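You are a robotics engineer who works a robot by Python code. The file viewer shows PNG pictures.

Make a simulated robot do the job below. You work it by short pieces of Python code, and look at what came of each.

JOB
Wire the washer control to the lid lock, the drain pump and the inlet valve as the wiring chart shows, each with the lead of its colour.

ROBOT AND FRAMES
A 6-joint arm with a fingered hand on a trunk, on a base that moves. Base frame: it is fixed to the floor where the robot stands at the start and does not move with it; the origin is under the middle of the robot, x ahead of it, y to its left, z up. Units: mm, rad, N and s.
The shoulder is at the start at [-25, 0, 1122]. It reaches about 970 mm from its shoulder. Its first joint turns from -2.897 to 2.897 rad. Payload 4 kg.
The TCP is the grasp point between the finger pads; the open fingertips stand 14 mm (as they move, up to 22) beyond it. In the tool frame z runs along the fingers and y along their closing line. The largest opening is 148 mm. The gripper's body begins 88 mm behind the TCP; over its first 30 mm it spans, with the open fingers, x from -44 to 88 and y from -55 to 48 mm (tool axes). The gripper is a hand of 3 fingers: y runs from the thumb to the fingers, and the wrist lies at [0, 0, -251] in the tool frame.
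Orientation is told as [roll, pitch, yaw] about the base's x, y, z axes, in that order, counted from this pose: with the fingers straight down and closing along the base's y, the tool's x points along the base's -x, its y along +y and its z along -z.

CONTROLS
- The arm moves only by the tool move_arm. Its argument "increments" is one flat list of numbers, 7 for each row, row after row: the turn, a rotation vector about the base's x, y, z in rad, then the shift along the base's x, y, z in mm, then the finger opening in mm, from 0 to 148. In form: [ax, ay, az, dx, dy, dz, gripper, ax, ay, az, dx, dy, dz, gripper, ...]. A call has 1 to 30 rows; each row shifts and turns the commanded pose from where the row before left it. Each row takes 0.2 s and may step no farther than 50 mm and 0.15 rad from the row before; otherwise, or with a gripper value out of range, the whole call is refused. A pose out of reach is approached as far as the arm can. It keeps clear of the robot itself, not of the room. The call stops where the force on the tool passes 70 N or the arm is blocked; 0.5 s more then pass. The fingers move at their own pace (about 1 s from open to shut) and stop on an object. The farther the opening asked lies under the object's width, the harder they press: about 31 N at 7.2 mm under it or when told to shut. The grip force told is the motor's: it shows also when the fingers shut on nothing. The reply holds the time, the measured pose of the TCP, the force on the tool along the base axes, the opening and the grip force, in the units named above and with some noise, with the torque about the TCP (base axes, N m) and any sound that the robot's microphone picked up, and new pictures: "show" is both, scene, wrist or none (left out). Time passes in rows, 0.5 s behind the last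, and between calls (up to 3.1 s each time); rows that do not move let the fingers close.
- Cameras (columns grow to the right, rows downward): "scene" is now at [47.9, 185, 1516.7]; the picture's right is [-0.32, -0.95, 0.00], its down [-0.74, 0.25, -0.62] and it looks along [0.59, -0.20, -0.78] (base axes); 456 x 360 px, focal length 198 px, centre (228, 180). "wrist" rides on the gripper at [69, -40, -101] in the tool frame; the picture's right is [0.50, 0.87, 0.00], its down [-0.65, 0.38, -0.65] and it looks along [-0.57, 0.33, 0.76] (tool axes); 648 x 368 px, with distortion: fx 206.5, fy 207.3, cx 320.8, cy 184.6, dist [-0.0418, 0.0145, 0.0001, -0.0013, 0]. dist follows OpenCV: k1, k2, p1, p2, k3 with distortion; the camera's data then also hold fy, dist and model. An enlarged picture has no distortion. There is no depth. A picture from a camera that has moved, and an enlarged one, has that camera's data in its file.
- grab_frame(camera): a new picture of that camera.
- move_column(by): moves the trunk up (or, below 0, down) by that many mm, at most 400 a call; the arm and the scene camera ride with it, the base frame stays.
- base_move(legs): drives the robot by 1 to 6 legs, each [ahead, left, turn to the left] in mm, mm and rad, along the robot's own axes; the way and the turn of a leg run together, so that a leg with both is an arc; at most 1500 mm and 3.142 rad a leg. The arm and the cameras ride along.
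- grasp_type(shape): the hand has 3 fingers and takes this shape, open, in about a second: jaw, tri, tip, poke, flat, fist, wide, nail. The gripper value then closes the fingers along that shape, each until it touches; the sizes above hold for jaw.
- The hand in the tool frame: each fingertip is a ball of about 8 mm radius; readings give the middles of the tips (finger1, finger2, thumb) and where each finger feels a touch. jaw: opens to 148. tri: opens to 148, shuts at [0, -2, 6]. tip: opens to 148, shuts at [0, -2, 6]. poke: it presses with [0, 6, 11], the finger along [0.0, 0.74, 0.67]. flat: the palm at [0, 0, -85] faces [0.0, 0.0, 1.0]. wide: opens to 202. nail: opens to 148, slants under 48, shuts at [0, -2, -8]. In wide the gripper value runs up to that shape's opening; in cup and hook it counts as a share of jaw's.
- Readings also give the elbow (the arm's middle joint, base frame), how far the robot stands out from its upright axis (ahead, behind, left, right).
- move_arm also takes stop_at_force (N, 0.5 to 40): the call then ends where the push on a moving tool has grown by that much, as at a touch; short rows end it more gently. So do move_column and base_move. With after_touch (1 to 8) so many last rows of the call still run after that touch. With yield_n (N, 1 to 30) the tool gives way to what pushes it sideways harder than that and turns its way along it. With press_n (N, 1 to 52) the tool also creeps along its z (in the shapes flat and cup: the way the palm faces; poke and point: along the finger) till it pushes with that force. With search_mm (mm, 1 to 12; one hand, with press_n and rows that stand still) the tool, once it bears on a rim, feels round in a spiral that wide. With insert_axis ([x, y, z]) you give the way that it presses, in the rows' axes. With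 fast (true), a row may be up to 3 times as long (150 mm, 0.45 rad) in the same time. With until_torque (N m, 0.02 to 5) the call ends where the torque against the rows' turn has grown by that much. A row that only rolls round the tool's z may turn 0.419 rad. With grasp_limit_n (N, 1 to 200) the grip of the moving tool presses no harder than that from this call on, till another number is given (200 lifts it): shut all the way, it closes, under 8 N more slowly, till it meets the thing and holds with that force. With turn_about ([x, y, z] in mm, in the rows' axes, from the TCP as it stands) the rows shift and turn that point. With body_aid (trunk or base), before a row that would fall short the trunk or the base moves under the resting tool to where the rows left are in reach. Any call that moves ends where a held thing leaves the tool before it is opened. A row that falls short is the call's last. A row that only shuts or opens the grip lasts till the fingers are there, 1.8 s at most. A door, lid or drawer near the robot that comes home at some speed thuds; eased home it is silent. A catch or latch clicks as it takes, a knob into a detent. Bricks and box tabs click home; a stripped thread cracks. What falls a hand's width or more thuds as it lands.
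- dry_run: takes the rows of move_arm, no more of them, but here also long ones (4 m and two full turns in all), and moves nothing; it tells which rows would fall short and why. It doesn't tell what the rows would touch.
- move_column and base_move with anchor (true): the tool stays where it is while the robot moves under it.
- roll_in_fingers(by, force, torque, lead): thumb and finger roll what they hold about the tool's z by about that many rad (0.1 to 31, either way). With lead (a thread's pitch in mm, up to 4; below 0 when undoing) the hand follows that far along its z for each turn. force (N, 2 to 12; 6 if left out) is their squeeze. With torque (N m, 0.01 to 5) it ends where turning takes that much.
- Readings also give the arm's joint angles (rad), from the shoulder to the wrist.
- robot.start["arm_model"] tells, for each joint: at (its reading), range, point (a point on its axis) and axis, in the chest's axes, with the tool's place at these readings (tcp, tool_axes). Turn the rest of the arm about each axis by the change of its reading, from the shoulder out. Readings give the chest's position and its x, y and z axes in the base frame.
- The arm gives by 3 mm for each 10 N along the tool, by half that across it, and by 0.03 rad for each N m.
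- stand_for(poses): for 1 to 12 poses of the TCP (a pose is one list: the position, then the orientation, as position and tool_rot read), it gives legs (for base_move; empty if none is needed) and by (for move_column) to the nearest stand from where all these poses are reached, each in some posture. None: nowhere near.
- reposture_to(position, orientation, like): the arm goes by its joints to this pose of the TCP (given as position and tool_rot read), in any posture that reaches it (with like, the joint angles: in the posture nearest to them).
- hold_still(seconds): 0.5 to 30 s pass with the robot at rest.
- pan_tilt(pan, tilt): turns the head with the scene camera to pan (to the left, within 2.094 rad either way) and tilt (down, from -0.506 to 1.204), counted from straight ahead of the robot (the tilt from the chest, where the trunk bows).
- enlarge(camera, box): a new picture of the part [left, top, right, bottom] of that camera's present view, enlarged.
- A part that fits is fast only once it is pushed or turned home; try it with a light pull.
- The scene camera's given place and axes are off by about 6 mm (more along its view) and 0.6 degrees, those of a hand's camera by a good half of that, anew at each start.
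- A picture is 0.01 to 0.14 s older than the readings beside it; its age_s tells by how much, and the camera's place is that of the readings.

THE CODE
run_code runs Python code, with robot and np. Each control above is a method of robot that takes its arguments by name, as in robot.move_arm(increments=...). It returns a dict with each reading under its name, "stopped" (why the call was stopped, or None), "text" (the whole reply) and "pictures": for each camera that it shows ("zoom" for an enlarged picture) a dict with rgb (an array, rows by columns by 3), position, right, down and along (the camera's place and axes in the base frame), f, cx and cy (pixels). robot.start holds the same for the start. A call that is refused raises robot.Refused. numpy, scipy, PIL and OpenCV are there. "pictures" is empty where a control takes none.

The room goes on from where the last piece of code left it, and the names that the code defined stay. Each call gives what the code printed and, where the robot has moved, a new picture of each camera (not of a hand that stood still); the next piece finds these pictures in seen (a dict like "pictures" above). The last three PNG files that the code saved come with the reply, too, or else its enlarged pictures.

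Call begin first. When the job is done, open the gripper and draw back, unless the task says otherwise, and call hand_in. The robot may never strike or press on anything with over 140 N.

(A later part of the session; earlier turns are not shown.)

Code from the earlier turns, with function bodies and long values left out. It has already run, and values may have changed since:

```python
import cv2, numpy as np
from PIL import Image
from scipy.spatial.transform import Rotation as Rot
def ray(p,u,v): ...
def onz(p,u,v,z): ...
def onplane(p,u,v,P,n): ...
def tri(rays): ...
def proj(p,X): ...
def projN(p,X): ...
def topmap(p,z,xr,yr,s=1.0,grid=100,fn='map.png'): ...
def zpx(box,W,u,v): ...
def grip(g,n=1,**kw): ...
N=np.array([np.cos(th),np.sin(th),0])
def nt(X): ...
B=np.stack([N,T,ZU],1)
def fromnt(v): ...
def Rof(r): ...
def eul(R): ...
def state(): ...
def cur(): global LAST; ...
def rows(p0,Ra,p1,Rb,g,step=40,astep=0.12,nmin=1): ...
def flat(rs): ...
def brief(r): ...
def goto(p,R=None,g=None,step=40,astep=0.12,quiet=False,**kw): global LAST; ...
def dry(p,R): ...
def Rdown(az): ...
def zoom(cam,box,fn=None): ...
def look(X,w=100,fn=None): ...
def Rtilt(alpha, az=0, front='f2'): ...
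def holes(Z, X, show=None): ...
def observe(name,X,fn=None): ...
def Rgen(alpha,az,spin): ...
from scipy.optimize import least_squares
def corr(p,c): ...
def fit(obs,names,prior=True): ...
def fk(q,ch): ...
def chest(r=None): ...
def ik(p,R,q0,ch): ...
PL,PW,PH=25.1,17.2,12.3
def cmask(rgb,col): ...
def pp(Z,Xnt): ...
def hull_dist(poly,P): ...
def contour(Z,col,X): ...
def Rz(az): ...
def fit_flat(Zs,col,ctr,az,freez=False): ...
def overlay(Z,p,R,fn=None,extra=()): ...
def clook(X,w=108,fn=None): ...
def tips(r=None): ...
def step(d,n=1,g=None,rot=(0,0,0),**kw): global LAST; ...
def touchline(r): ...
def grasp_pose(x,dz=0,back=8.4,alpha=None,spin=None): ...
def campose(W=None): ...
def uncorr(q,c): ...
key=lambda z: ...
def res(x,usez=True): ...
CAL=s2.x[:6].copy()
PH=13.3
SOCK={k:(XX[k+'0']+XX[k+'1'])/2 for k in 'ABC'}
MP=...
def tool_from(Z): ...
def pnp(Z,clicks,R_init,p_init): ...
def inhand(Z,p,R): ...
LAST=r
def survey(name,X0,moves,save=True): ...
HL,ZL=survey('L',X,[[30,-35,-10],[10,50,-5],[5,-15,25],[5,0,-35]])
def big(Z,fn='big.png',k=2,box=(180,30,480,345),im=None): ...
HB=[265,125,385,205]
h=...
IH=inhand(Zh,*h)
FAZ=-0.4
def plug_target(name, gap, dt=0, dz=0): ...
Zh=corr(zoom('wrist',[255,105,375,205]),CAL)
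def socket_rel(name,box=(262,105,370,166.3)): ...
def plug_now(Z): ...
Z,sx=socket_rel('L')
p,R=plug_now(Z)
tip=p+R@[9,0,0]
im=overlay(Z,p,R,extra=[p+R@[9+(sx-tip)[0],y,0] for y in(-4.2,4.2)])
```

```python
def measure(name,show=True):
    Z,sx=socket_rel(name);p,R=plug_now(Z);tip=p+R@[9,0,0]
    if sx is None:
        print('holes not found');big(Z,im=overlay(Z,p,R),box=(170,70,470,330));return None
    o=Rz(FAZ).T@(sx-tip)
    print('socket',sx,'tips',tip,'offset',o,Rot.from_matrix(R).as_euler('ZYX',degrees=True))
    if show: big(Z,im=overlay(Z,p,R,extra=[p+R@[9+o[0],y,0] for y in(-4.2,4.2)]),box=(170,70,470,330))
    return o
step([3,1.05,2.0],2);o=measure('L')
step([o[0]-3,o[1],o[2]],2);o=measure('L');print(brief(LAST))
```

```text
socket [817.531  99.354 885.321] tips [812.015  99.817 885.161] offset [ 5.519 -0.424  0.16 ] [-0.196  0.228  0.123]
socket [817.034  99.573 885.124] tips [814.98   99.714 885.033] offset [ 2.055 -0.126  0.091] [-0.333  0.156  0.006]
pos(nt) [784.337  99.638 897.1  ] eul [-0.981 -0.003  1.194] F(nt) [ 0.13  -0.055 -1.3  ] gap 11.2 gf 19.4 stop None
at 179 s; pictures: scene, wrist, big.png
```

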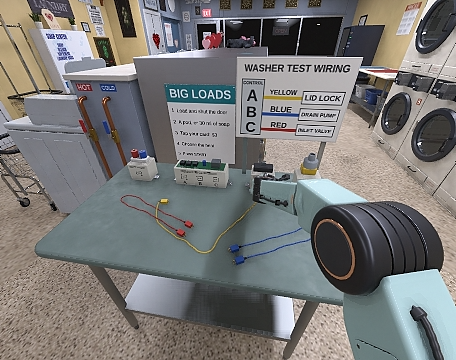

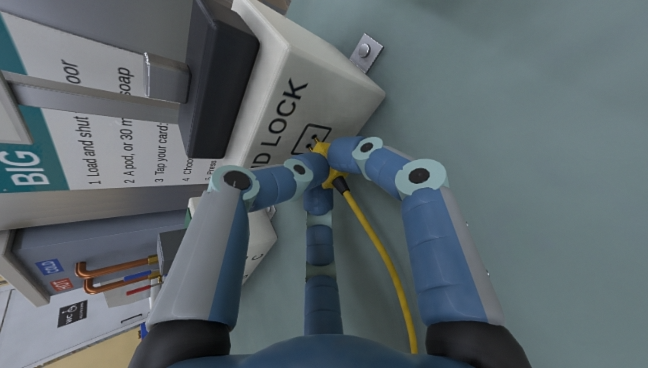

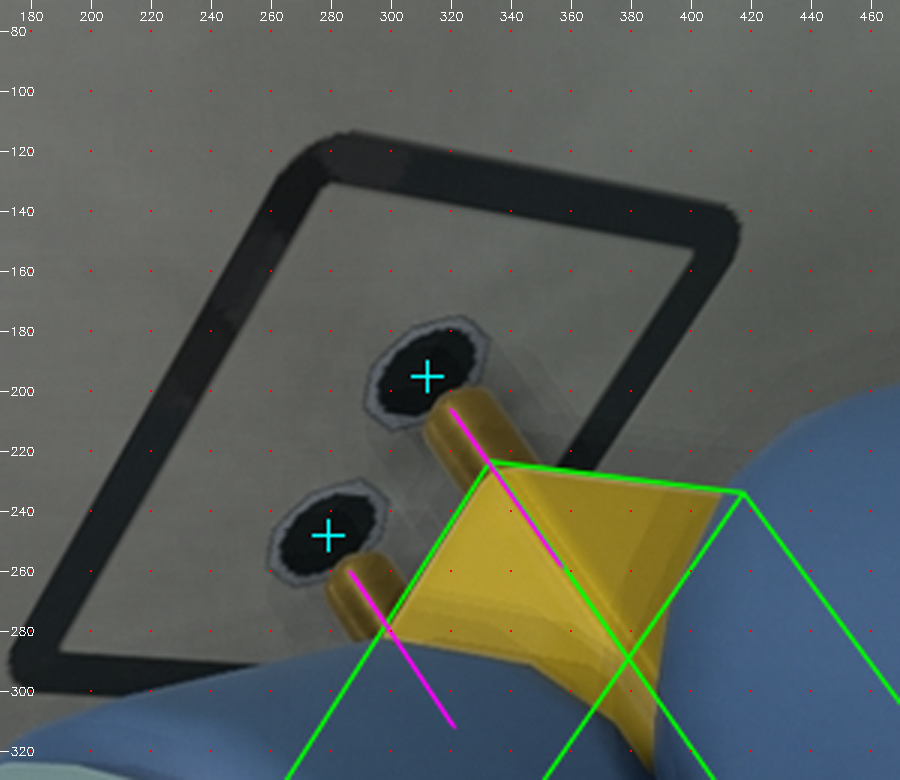

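```python
def view(fn='big.png'):
    Z=corr(zoom('wrist',(262,115,382,205)),CAL)
    big(Z,fn,box=(150,20,490,360));return Z
step([0,0,0.3])
r=step(Rz(FAZ)@[6,0,0],8,stop_at_force=5);print(brief(r),touchline(r),r['fingertips']);Z=view()
```

```text
pos(nt) [789.072  99.925 896.5  ] eul [-0.978 -0.004  1.192] F(nt) [-3.085  1.239 -0.3  ] gap 11.5 gf 21.8 stop None ['touch: [[9.5, 3.1, 5.2], [-8.6, 4.2, 4.9], [0.2, 0.2, 5.4]]'] [[14.4, 2.9, 5.1], [-13.1, 3.9, 4.9], [-0.1, -4.3, 2.2]]
at 182 s; pictures: scene, wrist, big.png
```

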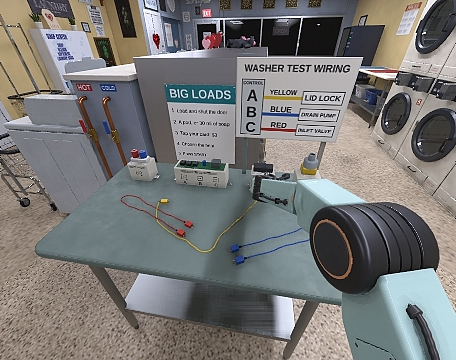

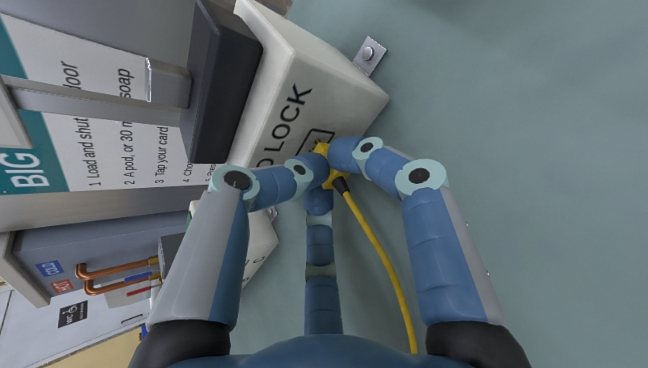

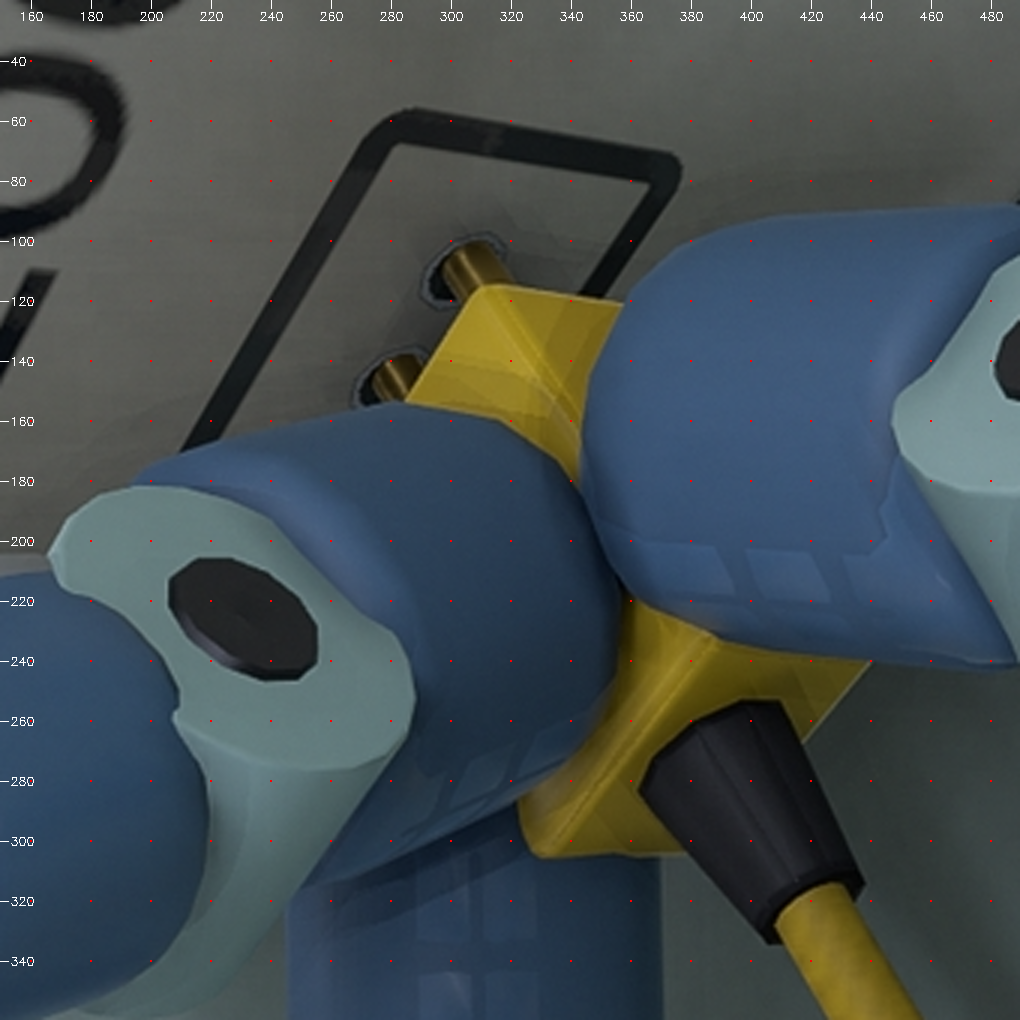

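```python
r=step([0,0.6,0.3],2);print(brief(r))
r=step(Rz(FAZ)@[4,0,0],6,stop_at_force=8);print(brief(r),touchline(r),r['fingertips']);Z=view()
```

```text
pos(nt) [789.127 100.055 896.9  ] eul [-0.978 -0.004  1.192] F(nt) [-2.841 -0.172  0.1  ] gap 12.0 gf 18.2 stop None
pos(nt) [792.672 101.157 897.7  ] eul [-0.979 -0.003  1.193] F(nt) [-5.72   0.287  0.2  ] gap 11.9 gf 21.6 stop None ['touch: [[9.5, 2.8, 5.5], [-8.7, 5.0, 4.6], [0.7, 0.9, 5.1]]'] [[14.4, 2.9, 5.1], [-13.1, 3.9, 4.9], [-0.1, -4.3, 2.2]]
at 184 s; pictures: scene, wrist, big.png
```

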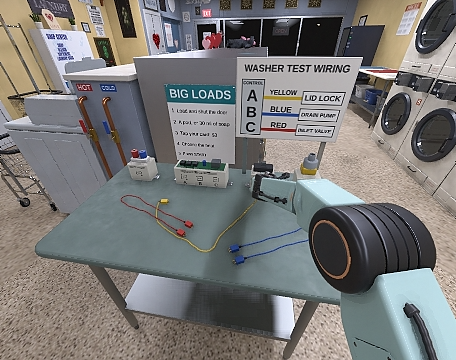

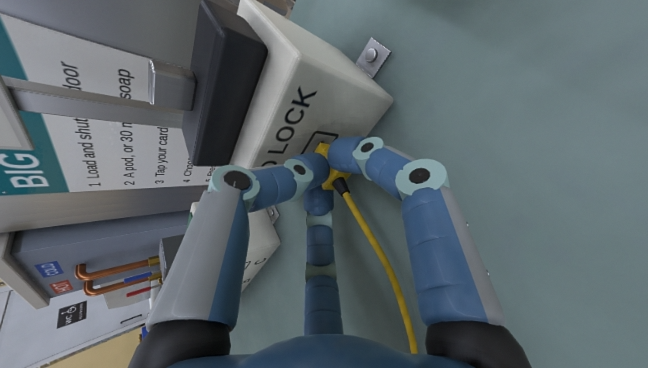

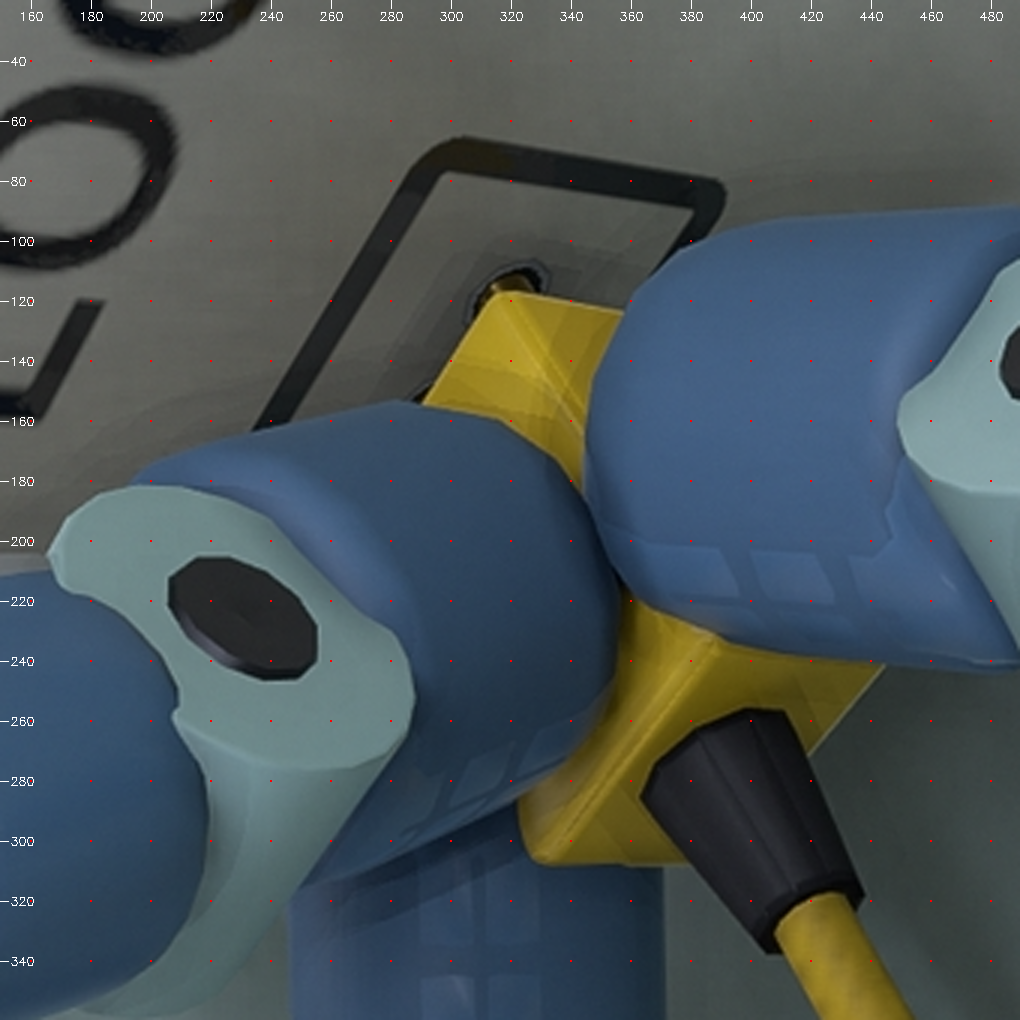

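```python
for i in range(4):
    r=step(Rz(FAZ)@[2,0,0],3,stop_at_force=10);print(brief(r),touchline(r))
    if r['stopped'] or nt(np.array(r['wrist_force']))[0]<-15: break
print(r['text']);Z=view()
```

```text
pos(nt) [792.58  100.581 896.8  ] eul [-0.979 -0.003  1.193] F(nt) [-9.063  0.56   0.9  ] gap 12.4 gf 23.3 stop None ['touch: [[9.6, 3.3, 4.7], [-9.1, 4.0, 4.4], [-0.3, 1.0, 4.4]]']
pos(nt) [793.175 100.173 898.   ] eul [-0.979 -0.003  1.193] F(nt) [-11.011  -0.223   0.9  ] gap 11.2 gf 20.5 stop None ['touch: [[9.0, 4.4, 4.9], [-9.4, 3.9, 4.9], [-0.4, 0.8, 4.9]]']
pos(nt) [794.067  99.562 899.2  ] eul [-0.976 -0.004  1.194] F(nt) [-16.525  -1.254   0.9  ] gap 12.2 gf 22.0 stop None ['touch: [[9.1, 5.2, 5.2], [-8.8, 4.7, 5.4], [-0.8, 2.4, 3.7]]']
t: 187.3
position: [773.9, -203.8, 899.2]
tool_rot: [-0.976, -0.004, 1.194]
wrist_force: [-15.8, 5.0, 0.9]
ft_torque: [0.07, 0.14, -0.05]
finger_gap: 12.2
gripper_force: 22.0
shape: jaw
fingertips: [[13.1, 5.4, 5.3], [-12.9, 5.0, 5.3], [0.4, -3.5, 1.0]]
touch: [[9.1, 5.2, 5.2], [-8.8, 4.7, 5.4], [-0.8, 2.4, 3.7]]
joint angles: [-0.328, 0.703, 0.0, 1.192, -1.306, 0.309, -1.717]
elbow: [264.2, -117.6, 1180.8]
joints allow a turn about the tool's z of: [4.712, -1.222]
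trunk travel left (down, up): [-124.0, 193.0]
robot x, y, heading: [-15.1, -97.6, -0.385]
stands out: [790.0, 318.0, 330.0, 260.0]
chest position: [-79.6, -73.7, 979.4]
chest axes: [[0.9091, -0.3631, -0.2044], [0.371, 0.9287, 0.0001], [0.1897, -0.0759, 0.9789]]
head pan, tilt: [0.15, 0.602]
at 187 s; pictures: scene, wrist, big.png
```

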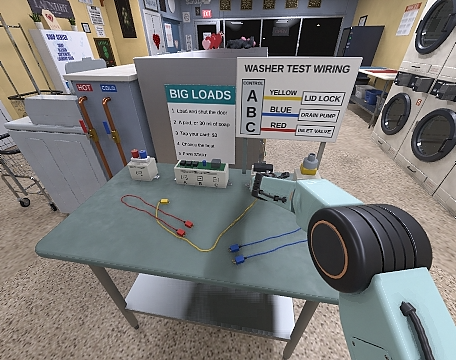

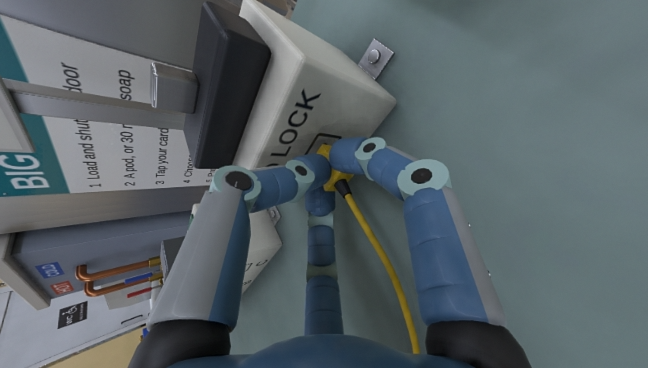

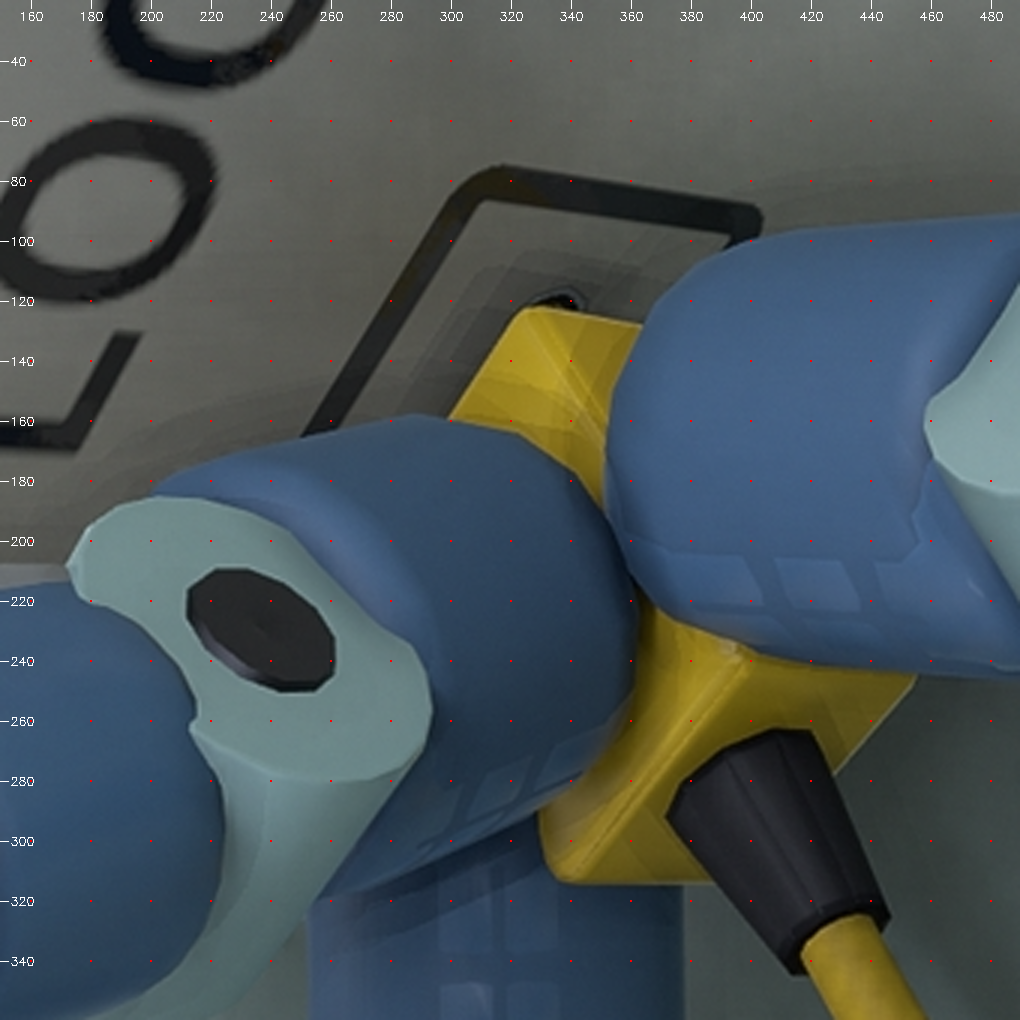

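```python
def facemap(Z,S,w=22,s=14,fn=None,off=0):
    ys=np.arange(w,-w,-1/s);zs=np.arange(w,-w,-1/s);Zz,Yy=np.meshgrid(zs,ys,indexing='ij')
    P=np.stack([np.full_like(Yy,-off),Yy,Zz],-1)@Rz(FAZ).T+S
    u=pp(Z,P);im=cv2.remap(np.ascontiguousarray(Z['rgb']),u[...,0].astype('f4'),u[...,1].astype('f4'),cv2.INTER_CUBIC)
    if fn:
        j=im.copy()
        for a in range(-20,21,5):
            for b in range(-20,21,5): cv2.circle(j,(int((w-a)*s),int((w-b)*s)),1,(255,0,0),-1)
        Image.fromarray(j).save(fn)
    return im
Z4,h4=ZL[4];S4=np.mean([nt(onz(Z4,*a,885.0)) for a in h4],0)
TEMPL=facemap(Z4,S4,fn='a.png')
facemap(Z,SOCK['L'],fn='b.png')
print(nt(onplane(Z,324,121,fromnt(SOCK['L']),N))-SOCK['L'], B.T@ray(Z,324,121)[1])
```

```text
[ 0.    -5.552  2.181] [ 0.576  0.433 -0.694]
at 187 s; pictures: a.png, b.png
```

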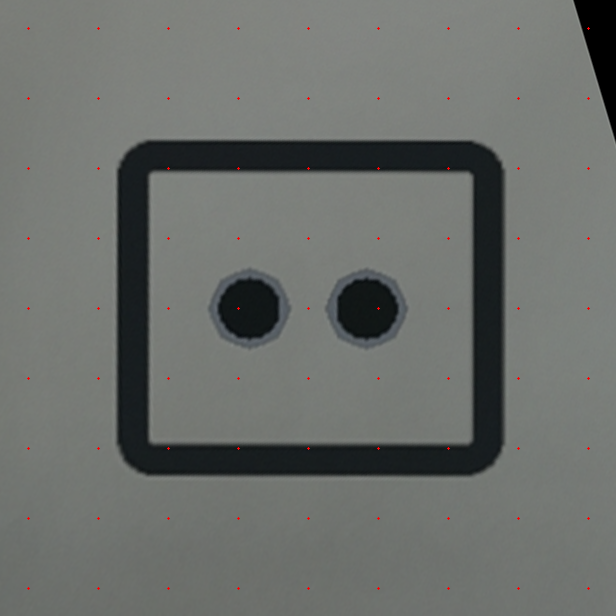

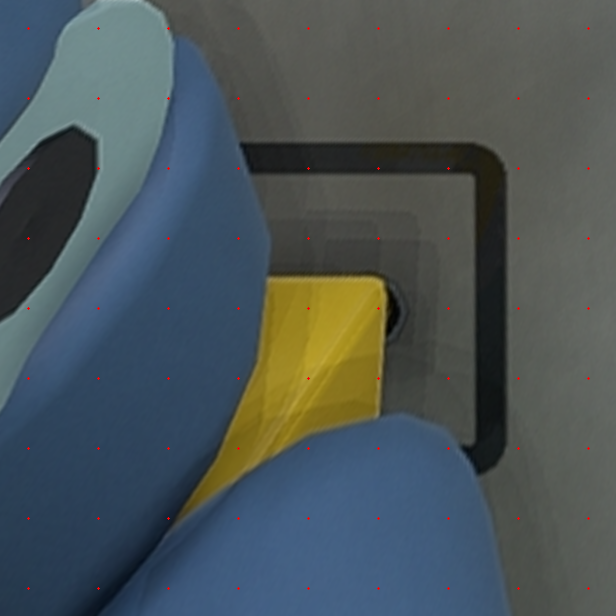

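```python
h=pnp(Z,{'pr':(325,115),'ftr':(324,121),'rtl':(337,316),'rtr':(400,241),'boot':(430,334)},Rz(0),np.array([813,99,885.]))
M=np.array([MP[k] for k in('ftr','rtl','rtr','boot')]);U=np.array([(324,121),(337,316),(400,241),(430,334)])
S_=SOCK['L']+[0,-0.35,-0.05]
def pose(x):
    R=Rot.from_euler('ZYX',[FAZ+x[1],x[2],0],degrees=True).as_matrix();return S_-R@[x[0],0,0],R
s=least_squares(lambda x:(pp(Z,M@pose(x)[1].T+pose(x)[0])-U).ravel(),[4,0,0]);print(s.x,s.fun)
big(Z,im=overlay(Z,*pose(s.x)),box=(150,20,490,360))
```

```text
face [812.548  99.338 884.2  ] ypr [-0.163  6.595 -0.591] res [-2.  -1.5  2.9  2.   0.2 -0.1 -2.  -1.6  0.9  1.1]
[ 4.261 -1.351  4.122] [ 1.482 -1.131 -0.676 -1.093 -0.263 -0.145  1.013  1.246]
at 187 s; pictures: big.png
```

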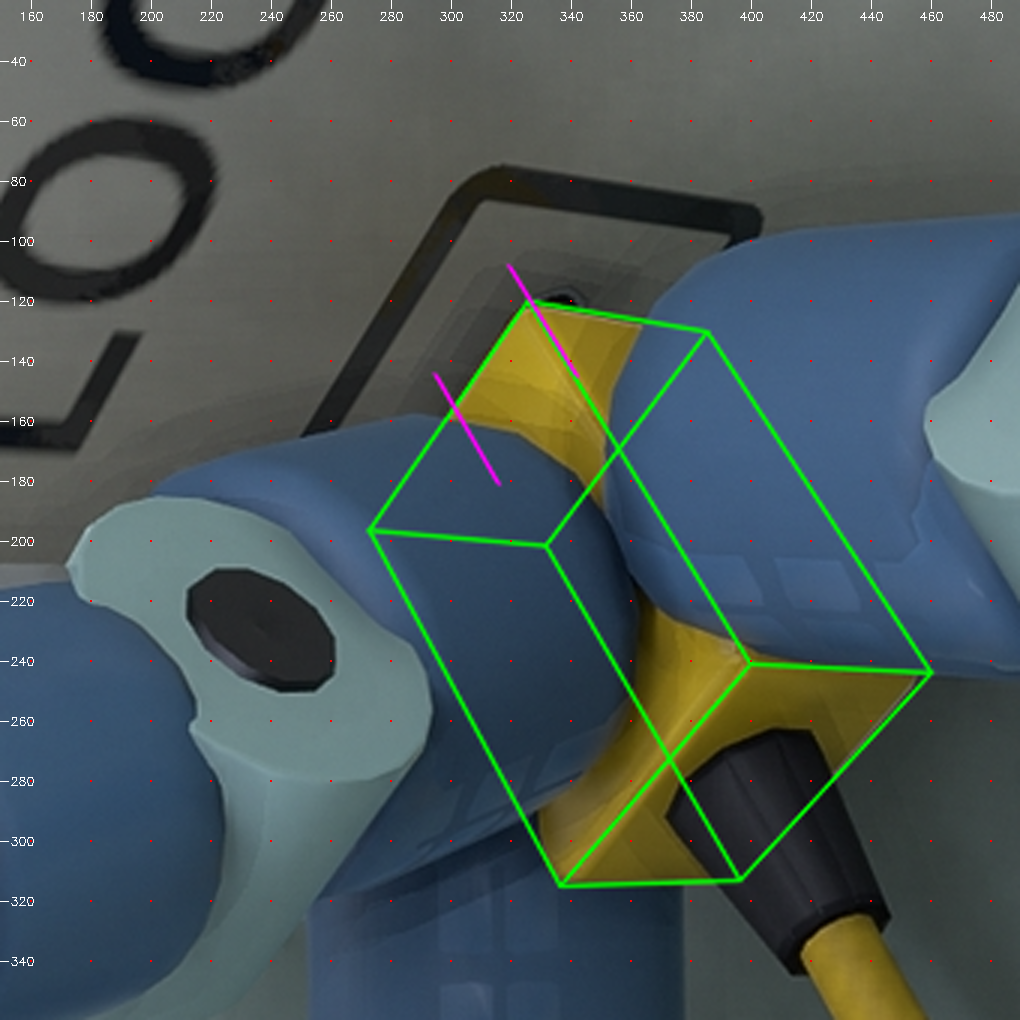

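```python
def gapm(Z,px,name):
    # gap from the plug's front top right corner
    S_=SOCK[name];X=nt(onplane(Z,*px,fromnt(S_),N))-S_;d=B.T@ray(Z,*px)[1]
    return (X[1]+PW/2)/d[1]*d[0],(X[2]-PH/2)/d[2]*d[0]
for i in range(2):
    r=step([0,-0.3,-1],2);r=step([0,0,0],3);print(brief(r),touchline(r))
Z=view();facemap(Z,SOCK['L'],fn='b.png')
```

```text
pos(nt) [794.217  99.191 898.9  ] eul [-0.976 -0.004  1.194] F(nt) [-14.664   0.604   0.71 ] gap 13.0 gf 26.6 stop None ['touch: [[8.8, 3.8, 4.9], [-9.1, 5.2, 5.1], [-0.1, 1.9, 3.8]]']
pos(nt) [796.908  99.734 897.3  ] eul [-0.978 -0.004  1.195] F(nt) [-8.89  1.74  1.2 ] gap 12.8 gf 24.0 stop None ['touch: [[8.2, 4.1, 4.0], [-10.2, 3.7, 4.6], [-0.2, 1.2, 4.2]]']
at 191 s; pictures: scene, wrist, big.png, b.png
```

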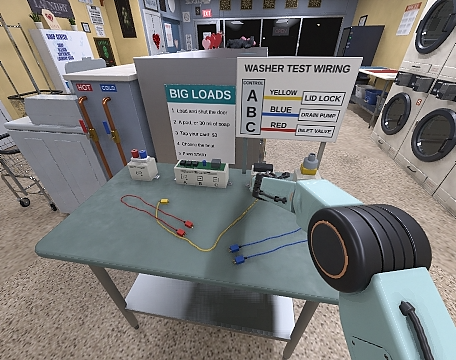

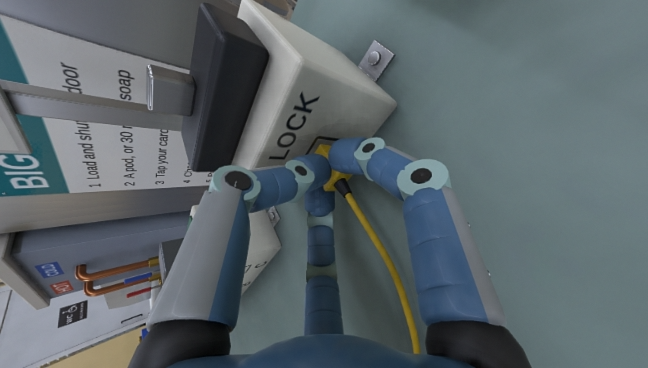

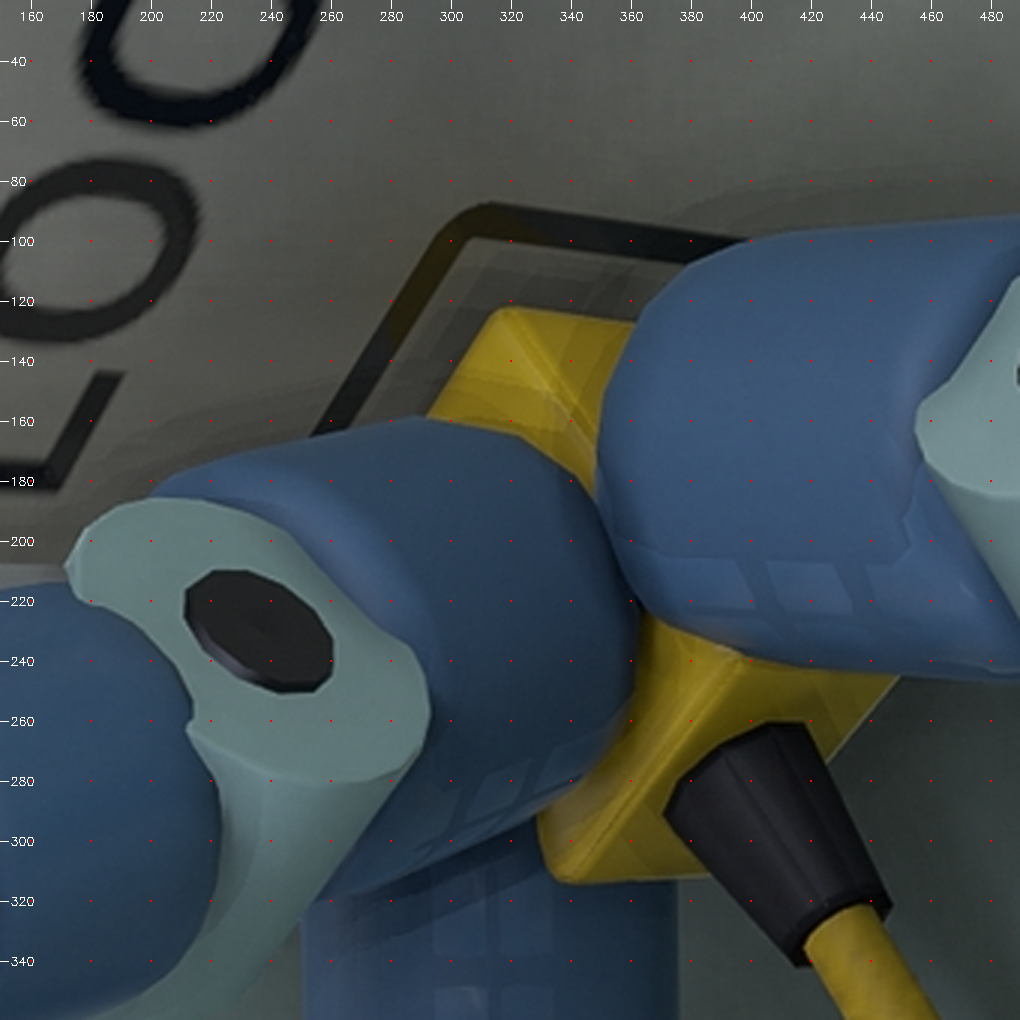

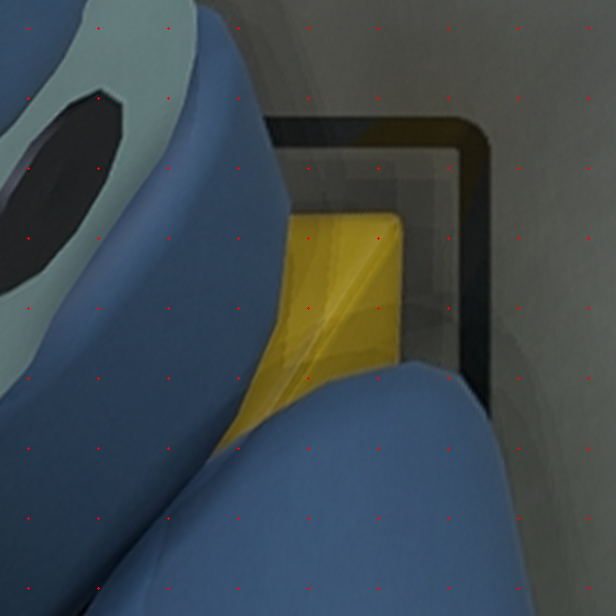

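```python
for i in range(3):
    r=step([2,0,-0.6],3,stop_at_force=10);print(brief(r),touchline(r),[k for k in r if 'sound' in k])
    if r['stopped'] or nt(np.array(r['wrist_force']))[0]<-19: break
Z=view();facemap(Z,SOCK['L'],fn='b.png')
```

```text
pos(nt) [797.446 100.274 897.1  ] eul [-0.978 -0.004  1.195] F(nt) [-9.787  0.485  1.7  ] gap 12.7 gf 23.8 stop None ['touch: [[9.2, 3.5, 4.3], [-9.2, 4.4, 5.0], [0.2, 1.8, 4.2]]', 'heard: snap'] []
pos(nt) [799.414 100.203 895.5  ] eul [-0.978 -0.002  1.196] F(nt) [-13.689   2.149   1.4  ] gap 12.3 gf 23.8 stop None ['touch: [[8.1, 4.0, 4.2], [-8.8, 5.6, 4.9], [-0.1, 1.4, 3.8]]'] []
pos(nt) [798.673  99.366 895.9  ] eul [-0.978 -0.002  1.194] F(nt) [-17.699   1.399   1.6  ] gap 14.0 gf 30.4 stop None ['touch: [[9.9, 4.5, 4.3], [-9.9, 4.1, 4.3], [-0.2, 0.9, 3.1]]'] []
at 194 s; pictures: scene, wrist, big.png, b.png
```

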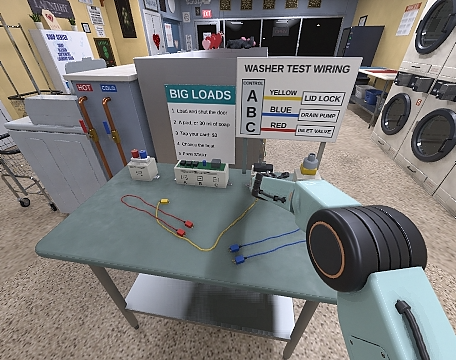

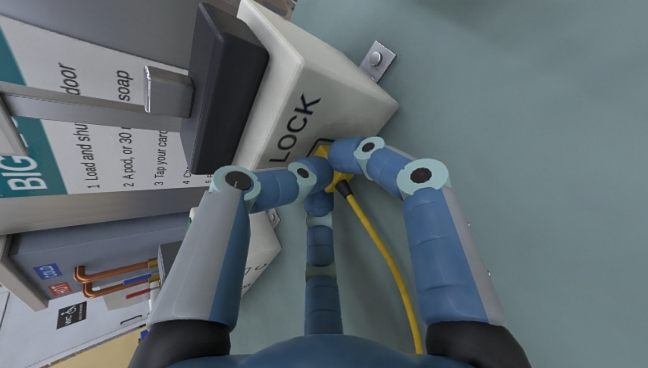

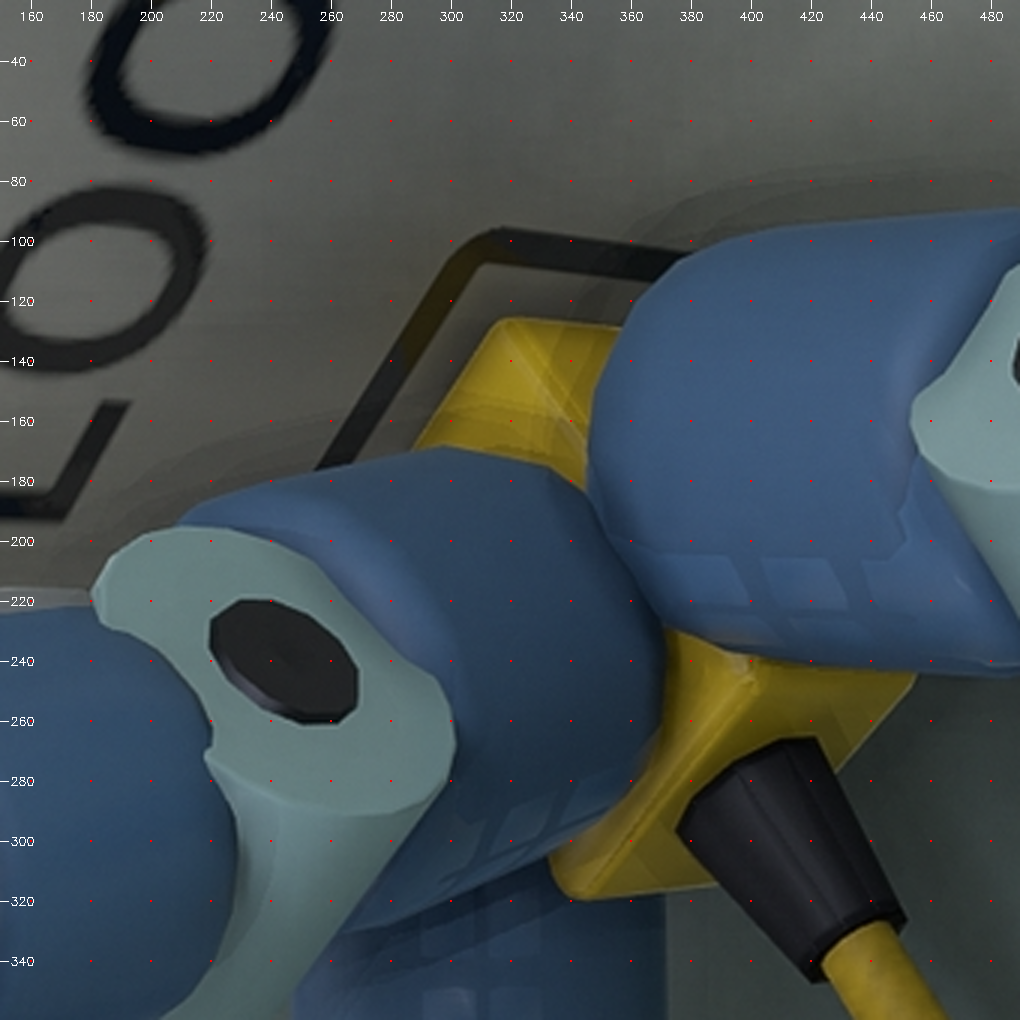

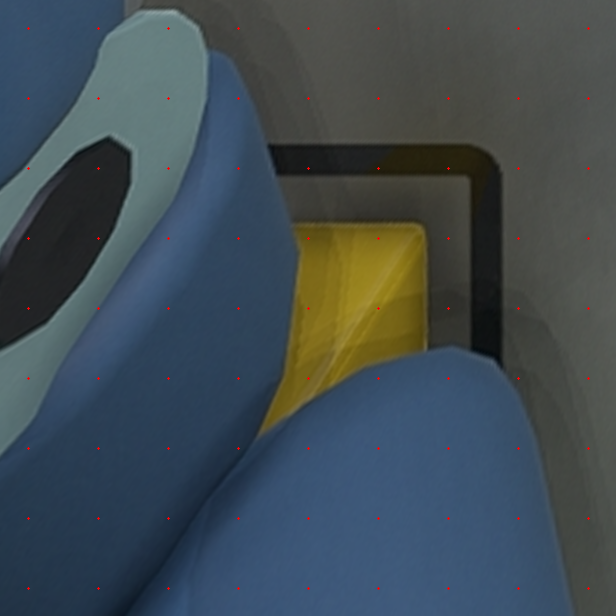

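```python
def Fn(r): return nt(np.array(r.get('mean force',r['wrist_force'])))
def unload(target=3.0):
    for i in range(14):
        f=Fn(step([0,0,0],2))
        if f[0]>target-0.8: break
        d=np.clip((target-f[0])/3.0,0.5,2.5)
        step([-d,np.clip(f[1]*0.15,-.4,.4),np.clip(f[2]*0.15,-.4,.4)],2)
    print(i,brief(LAST),touchline(LAST))
unload(3.0)
Z=view();facemap(Z,SOCK['L'],fn='b.png')
```

```text
4 pos(nt) [798.818 101.149 894.2  ] eul [-0.982 -0.002  1.193] F(nt) [2.702 0.785 2.31 ] gap 13.7 gf 28.2 stop None ['touch: [[9.5, 3.2, 4.4], [-8.8, 2.5, 3.9], [0.4, 1.4, 5.1]]']
at 199 s; pictures: scene, wrist, big.png, b.png
```

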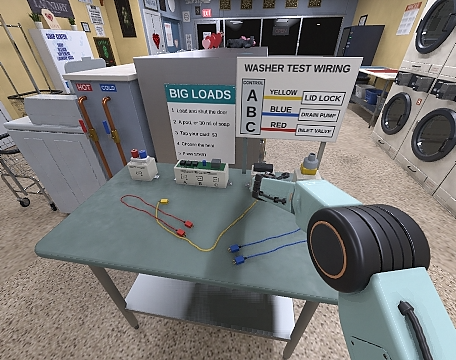

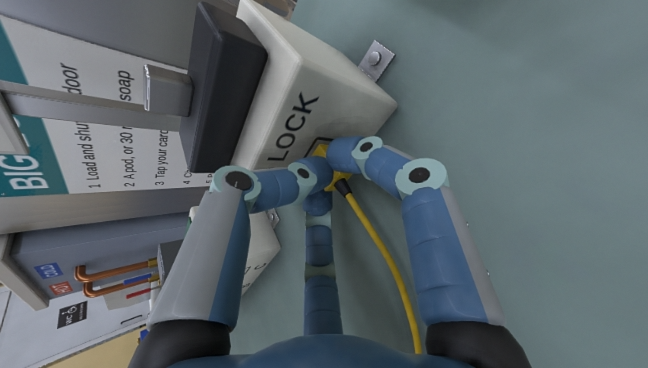

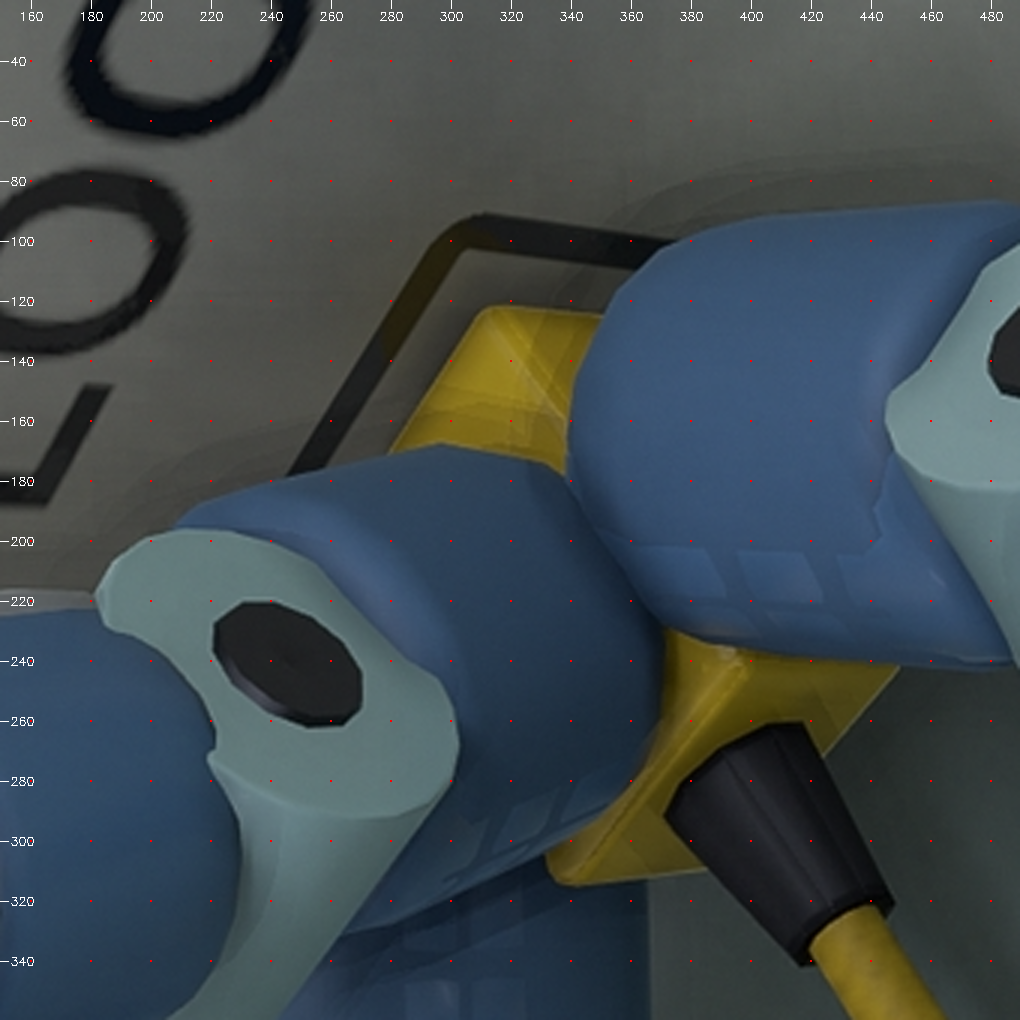

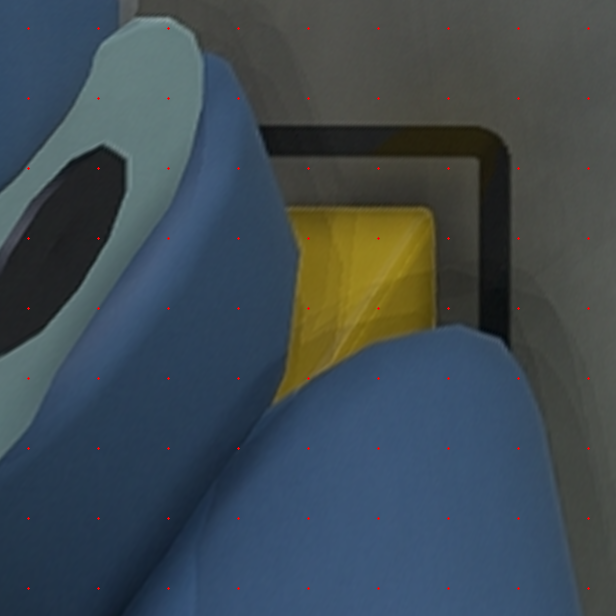

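```python
step([1,0,1],2)
r=step([0,0,0],3,g=17);print(brief(r),touchline(r),r['fingertips'])
r=step([-3,0,1],3,g=21,stop_at_force=6);print(brief(r),touchline(r))
if not r['stopped']:
    r=step([-6,0,3],3,g=30,stop_at_force=6);print(brief(r),touchline(r))
Z=view();facemap(Z,SOCK['L'],fn='b.png')
```

```text
pos(nt) [798.43  100.238 894.9  ] eul [-0.981 -0.004  1.193] F(nt) [-0.122 -0.071  0.82 ] gap 17.0 gf 0.1 stop None ['touch: [[9.1, 3.5, 4.6], [-9.0, 3.4, 5.3], [-0.3, 1.1, 3.9]]'] [[16.2, 4.4, 5.9], [-16.9, 3.7, 5.0], [0.4, -4.9, -0.2]]
pos(nt) [795.406  98.915 895.6  ] eul [-0.981 -0.002  1.193] F(nt) [0.166 0.39  0.2  ] gap 21.0 gf 0.2 stop None []
pos(nt) [789.054  99.164 897.6  ] eul [-0.981 -0.004  1.193] F(nt) [-0.001  0.539  0.1  ] gap 28.7 gf 0.1 stop None []
at 203 s; pictures: scene, wrist, big.png, b.png
```

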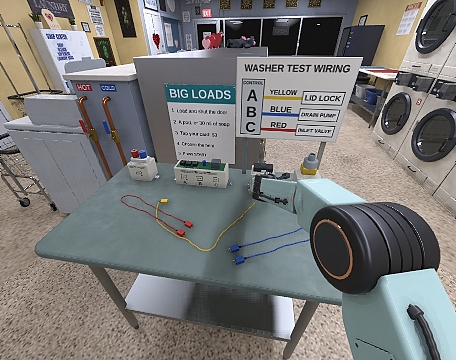

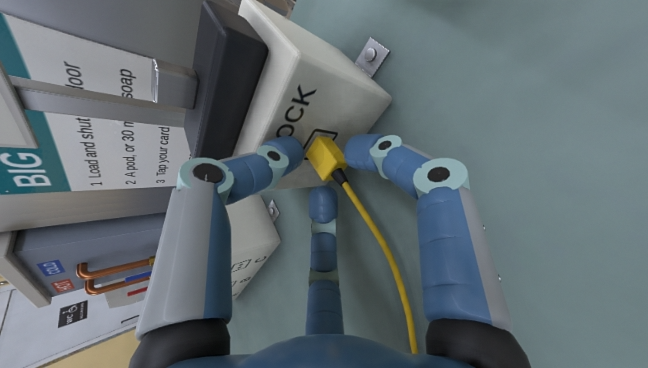

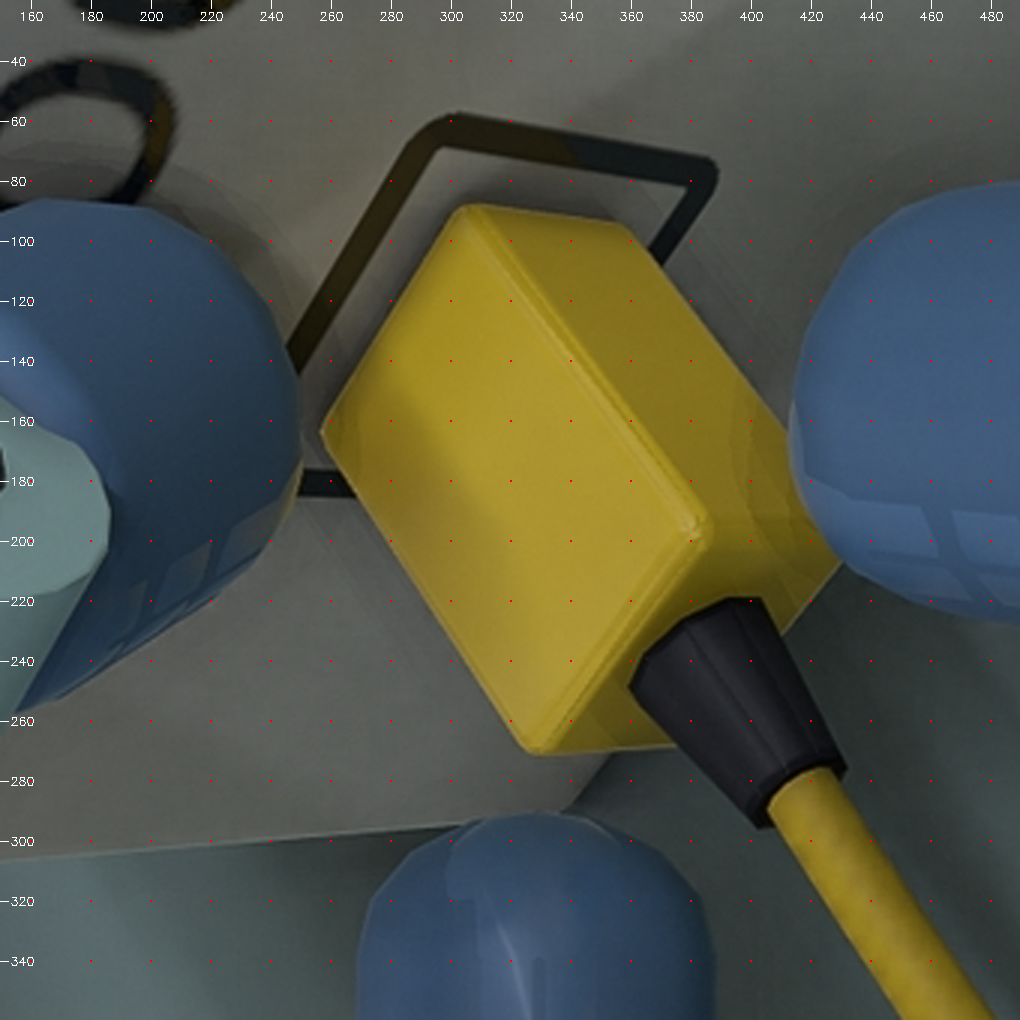

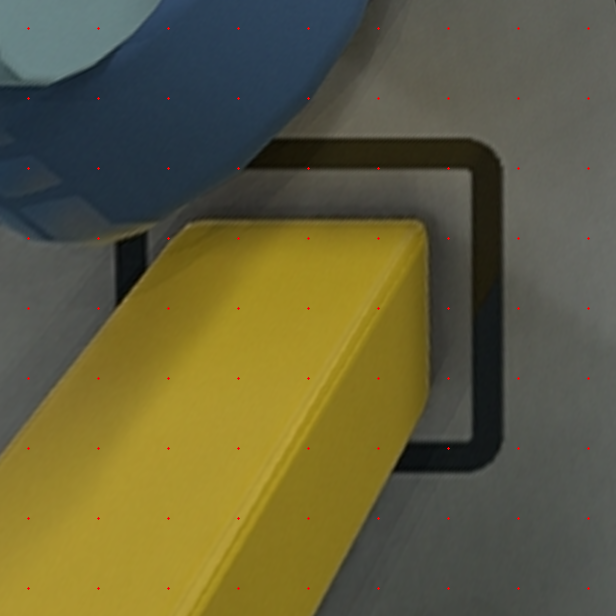

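```python
step([-25,0,25],3,g=36)
goto([660,100,990],Rgen(30,0,120),g=60)
r=robot.base_move(legs=[[0,340,0]]);LAST=r;print(brief(r),nt(np.r_[r['robot x, y, heading'][:2],0]))
goto([630,450,960],Rgen(12,0,0),g=120)
r=robot.pan_tilt(pan=-0.05,tilt=0.6)
```

```text
pos(nt) [660.571  99.462 991.2  ] eul [-0.526  0.006  1.188] F(nt) [-0.407 -1.133 -0.5  ] gap 59.2 gf 0.1 stop None
pos(nt) [659.222 440.899 990.8  ] eul [-0.524  0.005  1.189] F(nt) [ 0.019 -0.316 -0.3  ] gap 59.2 gf 0.1 stop None [ 19.959 239.099   0.   ]
pos(nt) [629.383 450.244 961.1  ] eul [ 0.108 -0.181 -0.918] F(nt) [-0.224  0.557  0.1  ] gap 117.6 gf 0.1 stop None
at 215 s; pictures: scene, wrist
```

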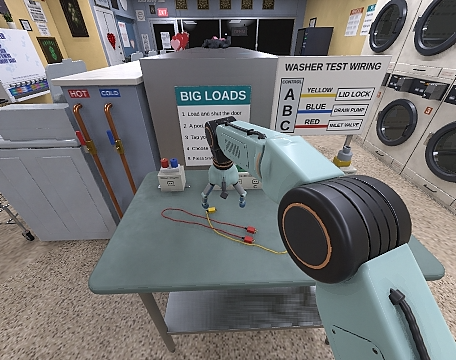

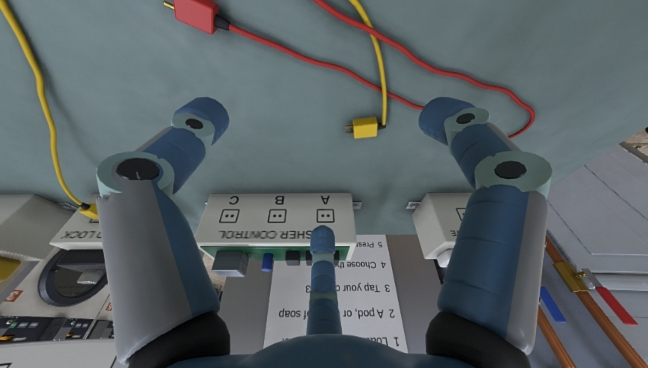

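```python
def ntmap(p,z=843,nr=(370,860),tr=(-200,800),s=1.1,fn='map.png',grid=100):
    ns=np.arange(nr[1],nr[0],-1/s);ts=np.arange(tr[1],tr[0],-1/s);Nn,Tt=np.meshgrid(ns,ts,indexing='ij')
    P=np.stack([Nn,Tt,np.full_like(Nn,z)],-1);u=pp(p,P)
    w=(P@B.T-p['position'])@p['along'];u[w<20]=-10
    q=P@B.T-p['position'];u[np.hypot(q@p['right'],q@p['down'])>2.1*np.abs(w)]=-10
    im=cv2.remap(np.ascontiguousarray(p['rgb']),u[...,0].astype('f4'),u[...,1].astype('f4'),cv2.INTER_CUBIC)
    for x in range(int(np.ceil(nr[0]/grid))*grid,int(nr[1]),grid):
        r_=int((nr[1]-x)*s);cv2.putText(im,str(x),(2,r_+4),0,0.4,(255,255,255),1)
        for y in range(int(np.ceil(tr[0]/grid))*grid,int(tr[1]),grid):
            c=int((tr[1]-y)*s);cv2.drawMarker(im,(c,r_),(255,255,255),cv2.MARKER_CROSS,6,1);cv2.putText(im,str(y),(c-10,12),0,0.4,(255,255,255),1)
    if fn: Image.fromarray(im).save(fn)
    return im
W=corr(seen['wrist'],CAL);X=nt(onz(W,366,127,848));print(X)
ZY=clook(X,130);y2=fit_flat([ZY],'y',X,-85);overlay(ZY,*y2[1],'a.png')
goto([530,400,1010],Rgen(0,0,0),g=148)
W=corr(robot.grab_frame(camera='wrist')['pictures']['wrist'],CAL);ntmap(W,tr=(50,800),s=1.4)
```

```text
[680.513 500.156 848.   ]
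plug centre [682.194 499.094 -82.61    0.   ] rms 0.33484601260486535
pos(nt) [ 531.946  397.71  1009.1  ] eul [-0.002  0.    -0.905] F(nt) [0.055 0.669 0.9  ] gap 148.1 gf 0.1 stop None
at 217 s; pictures: scene, wrist, a.png, map.png
```

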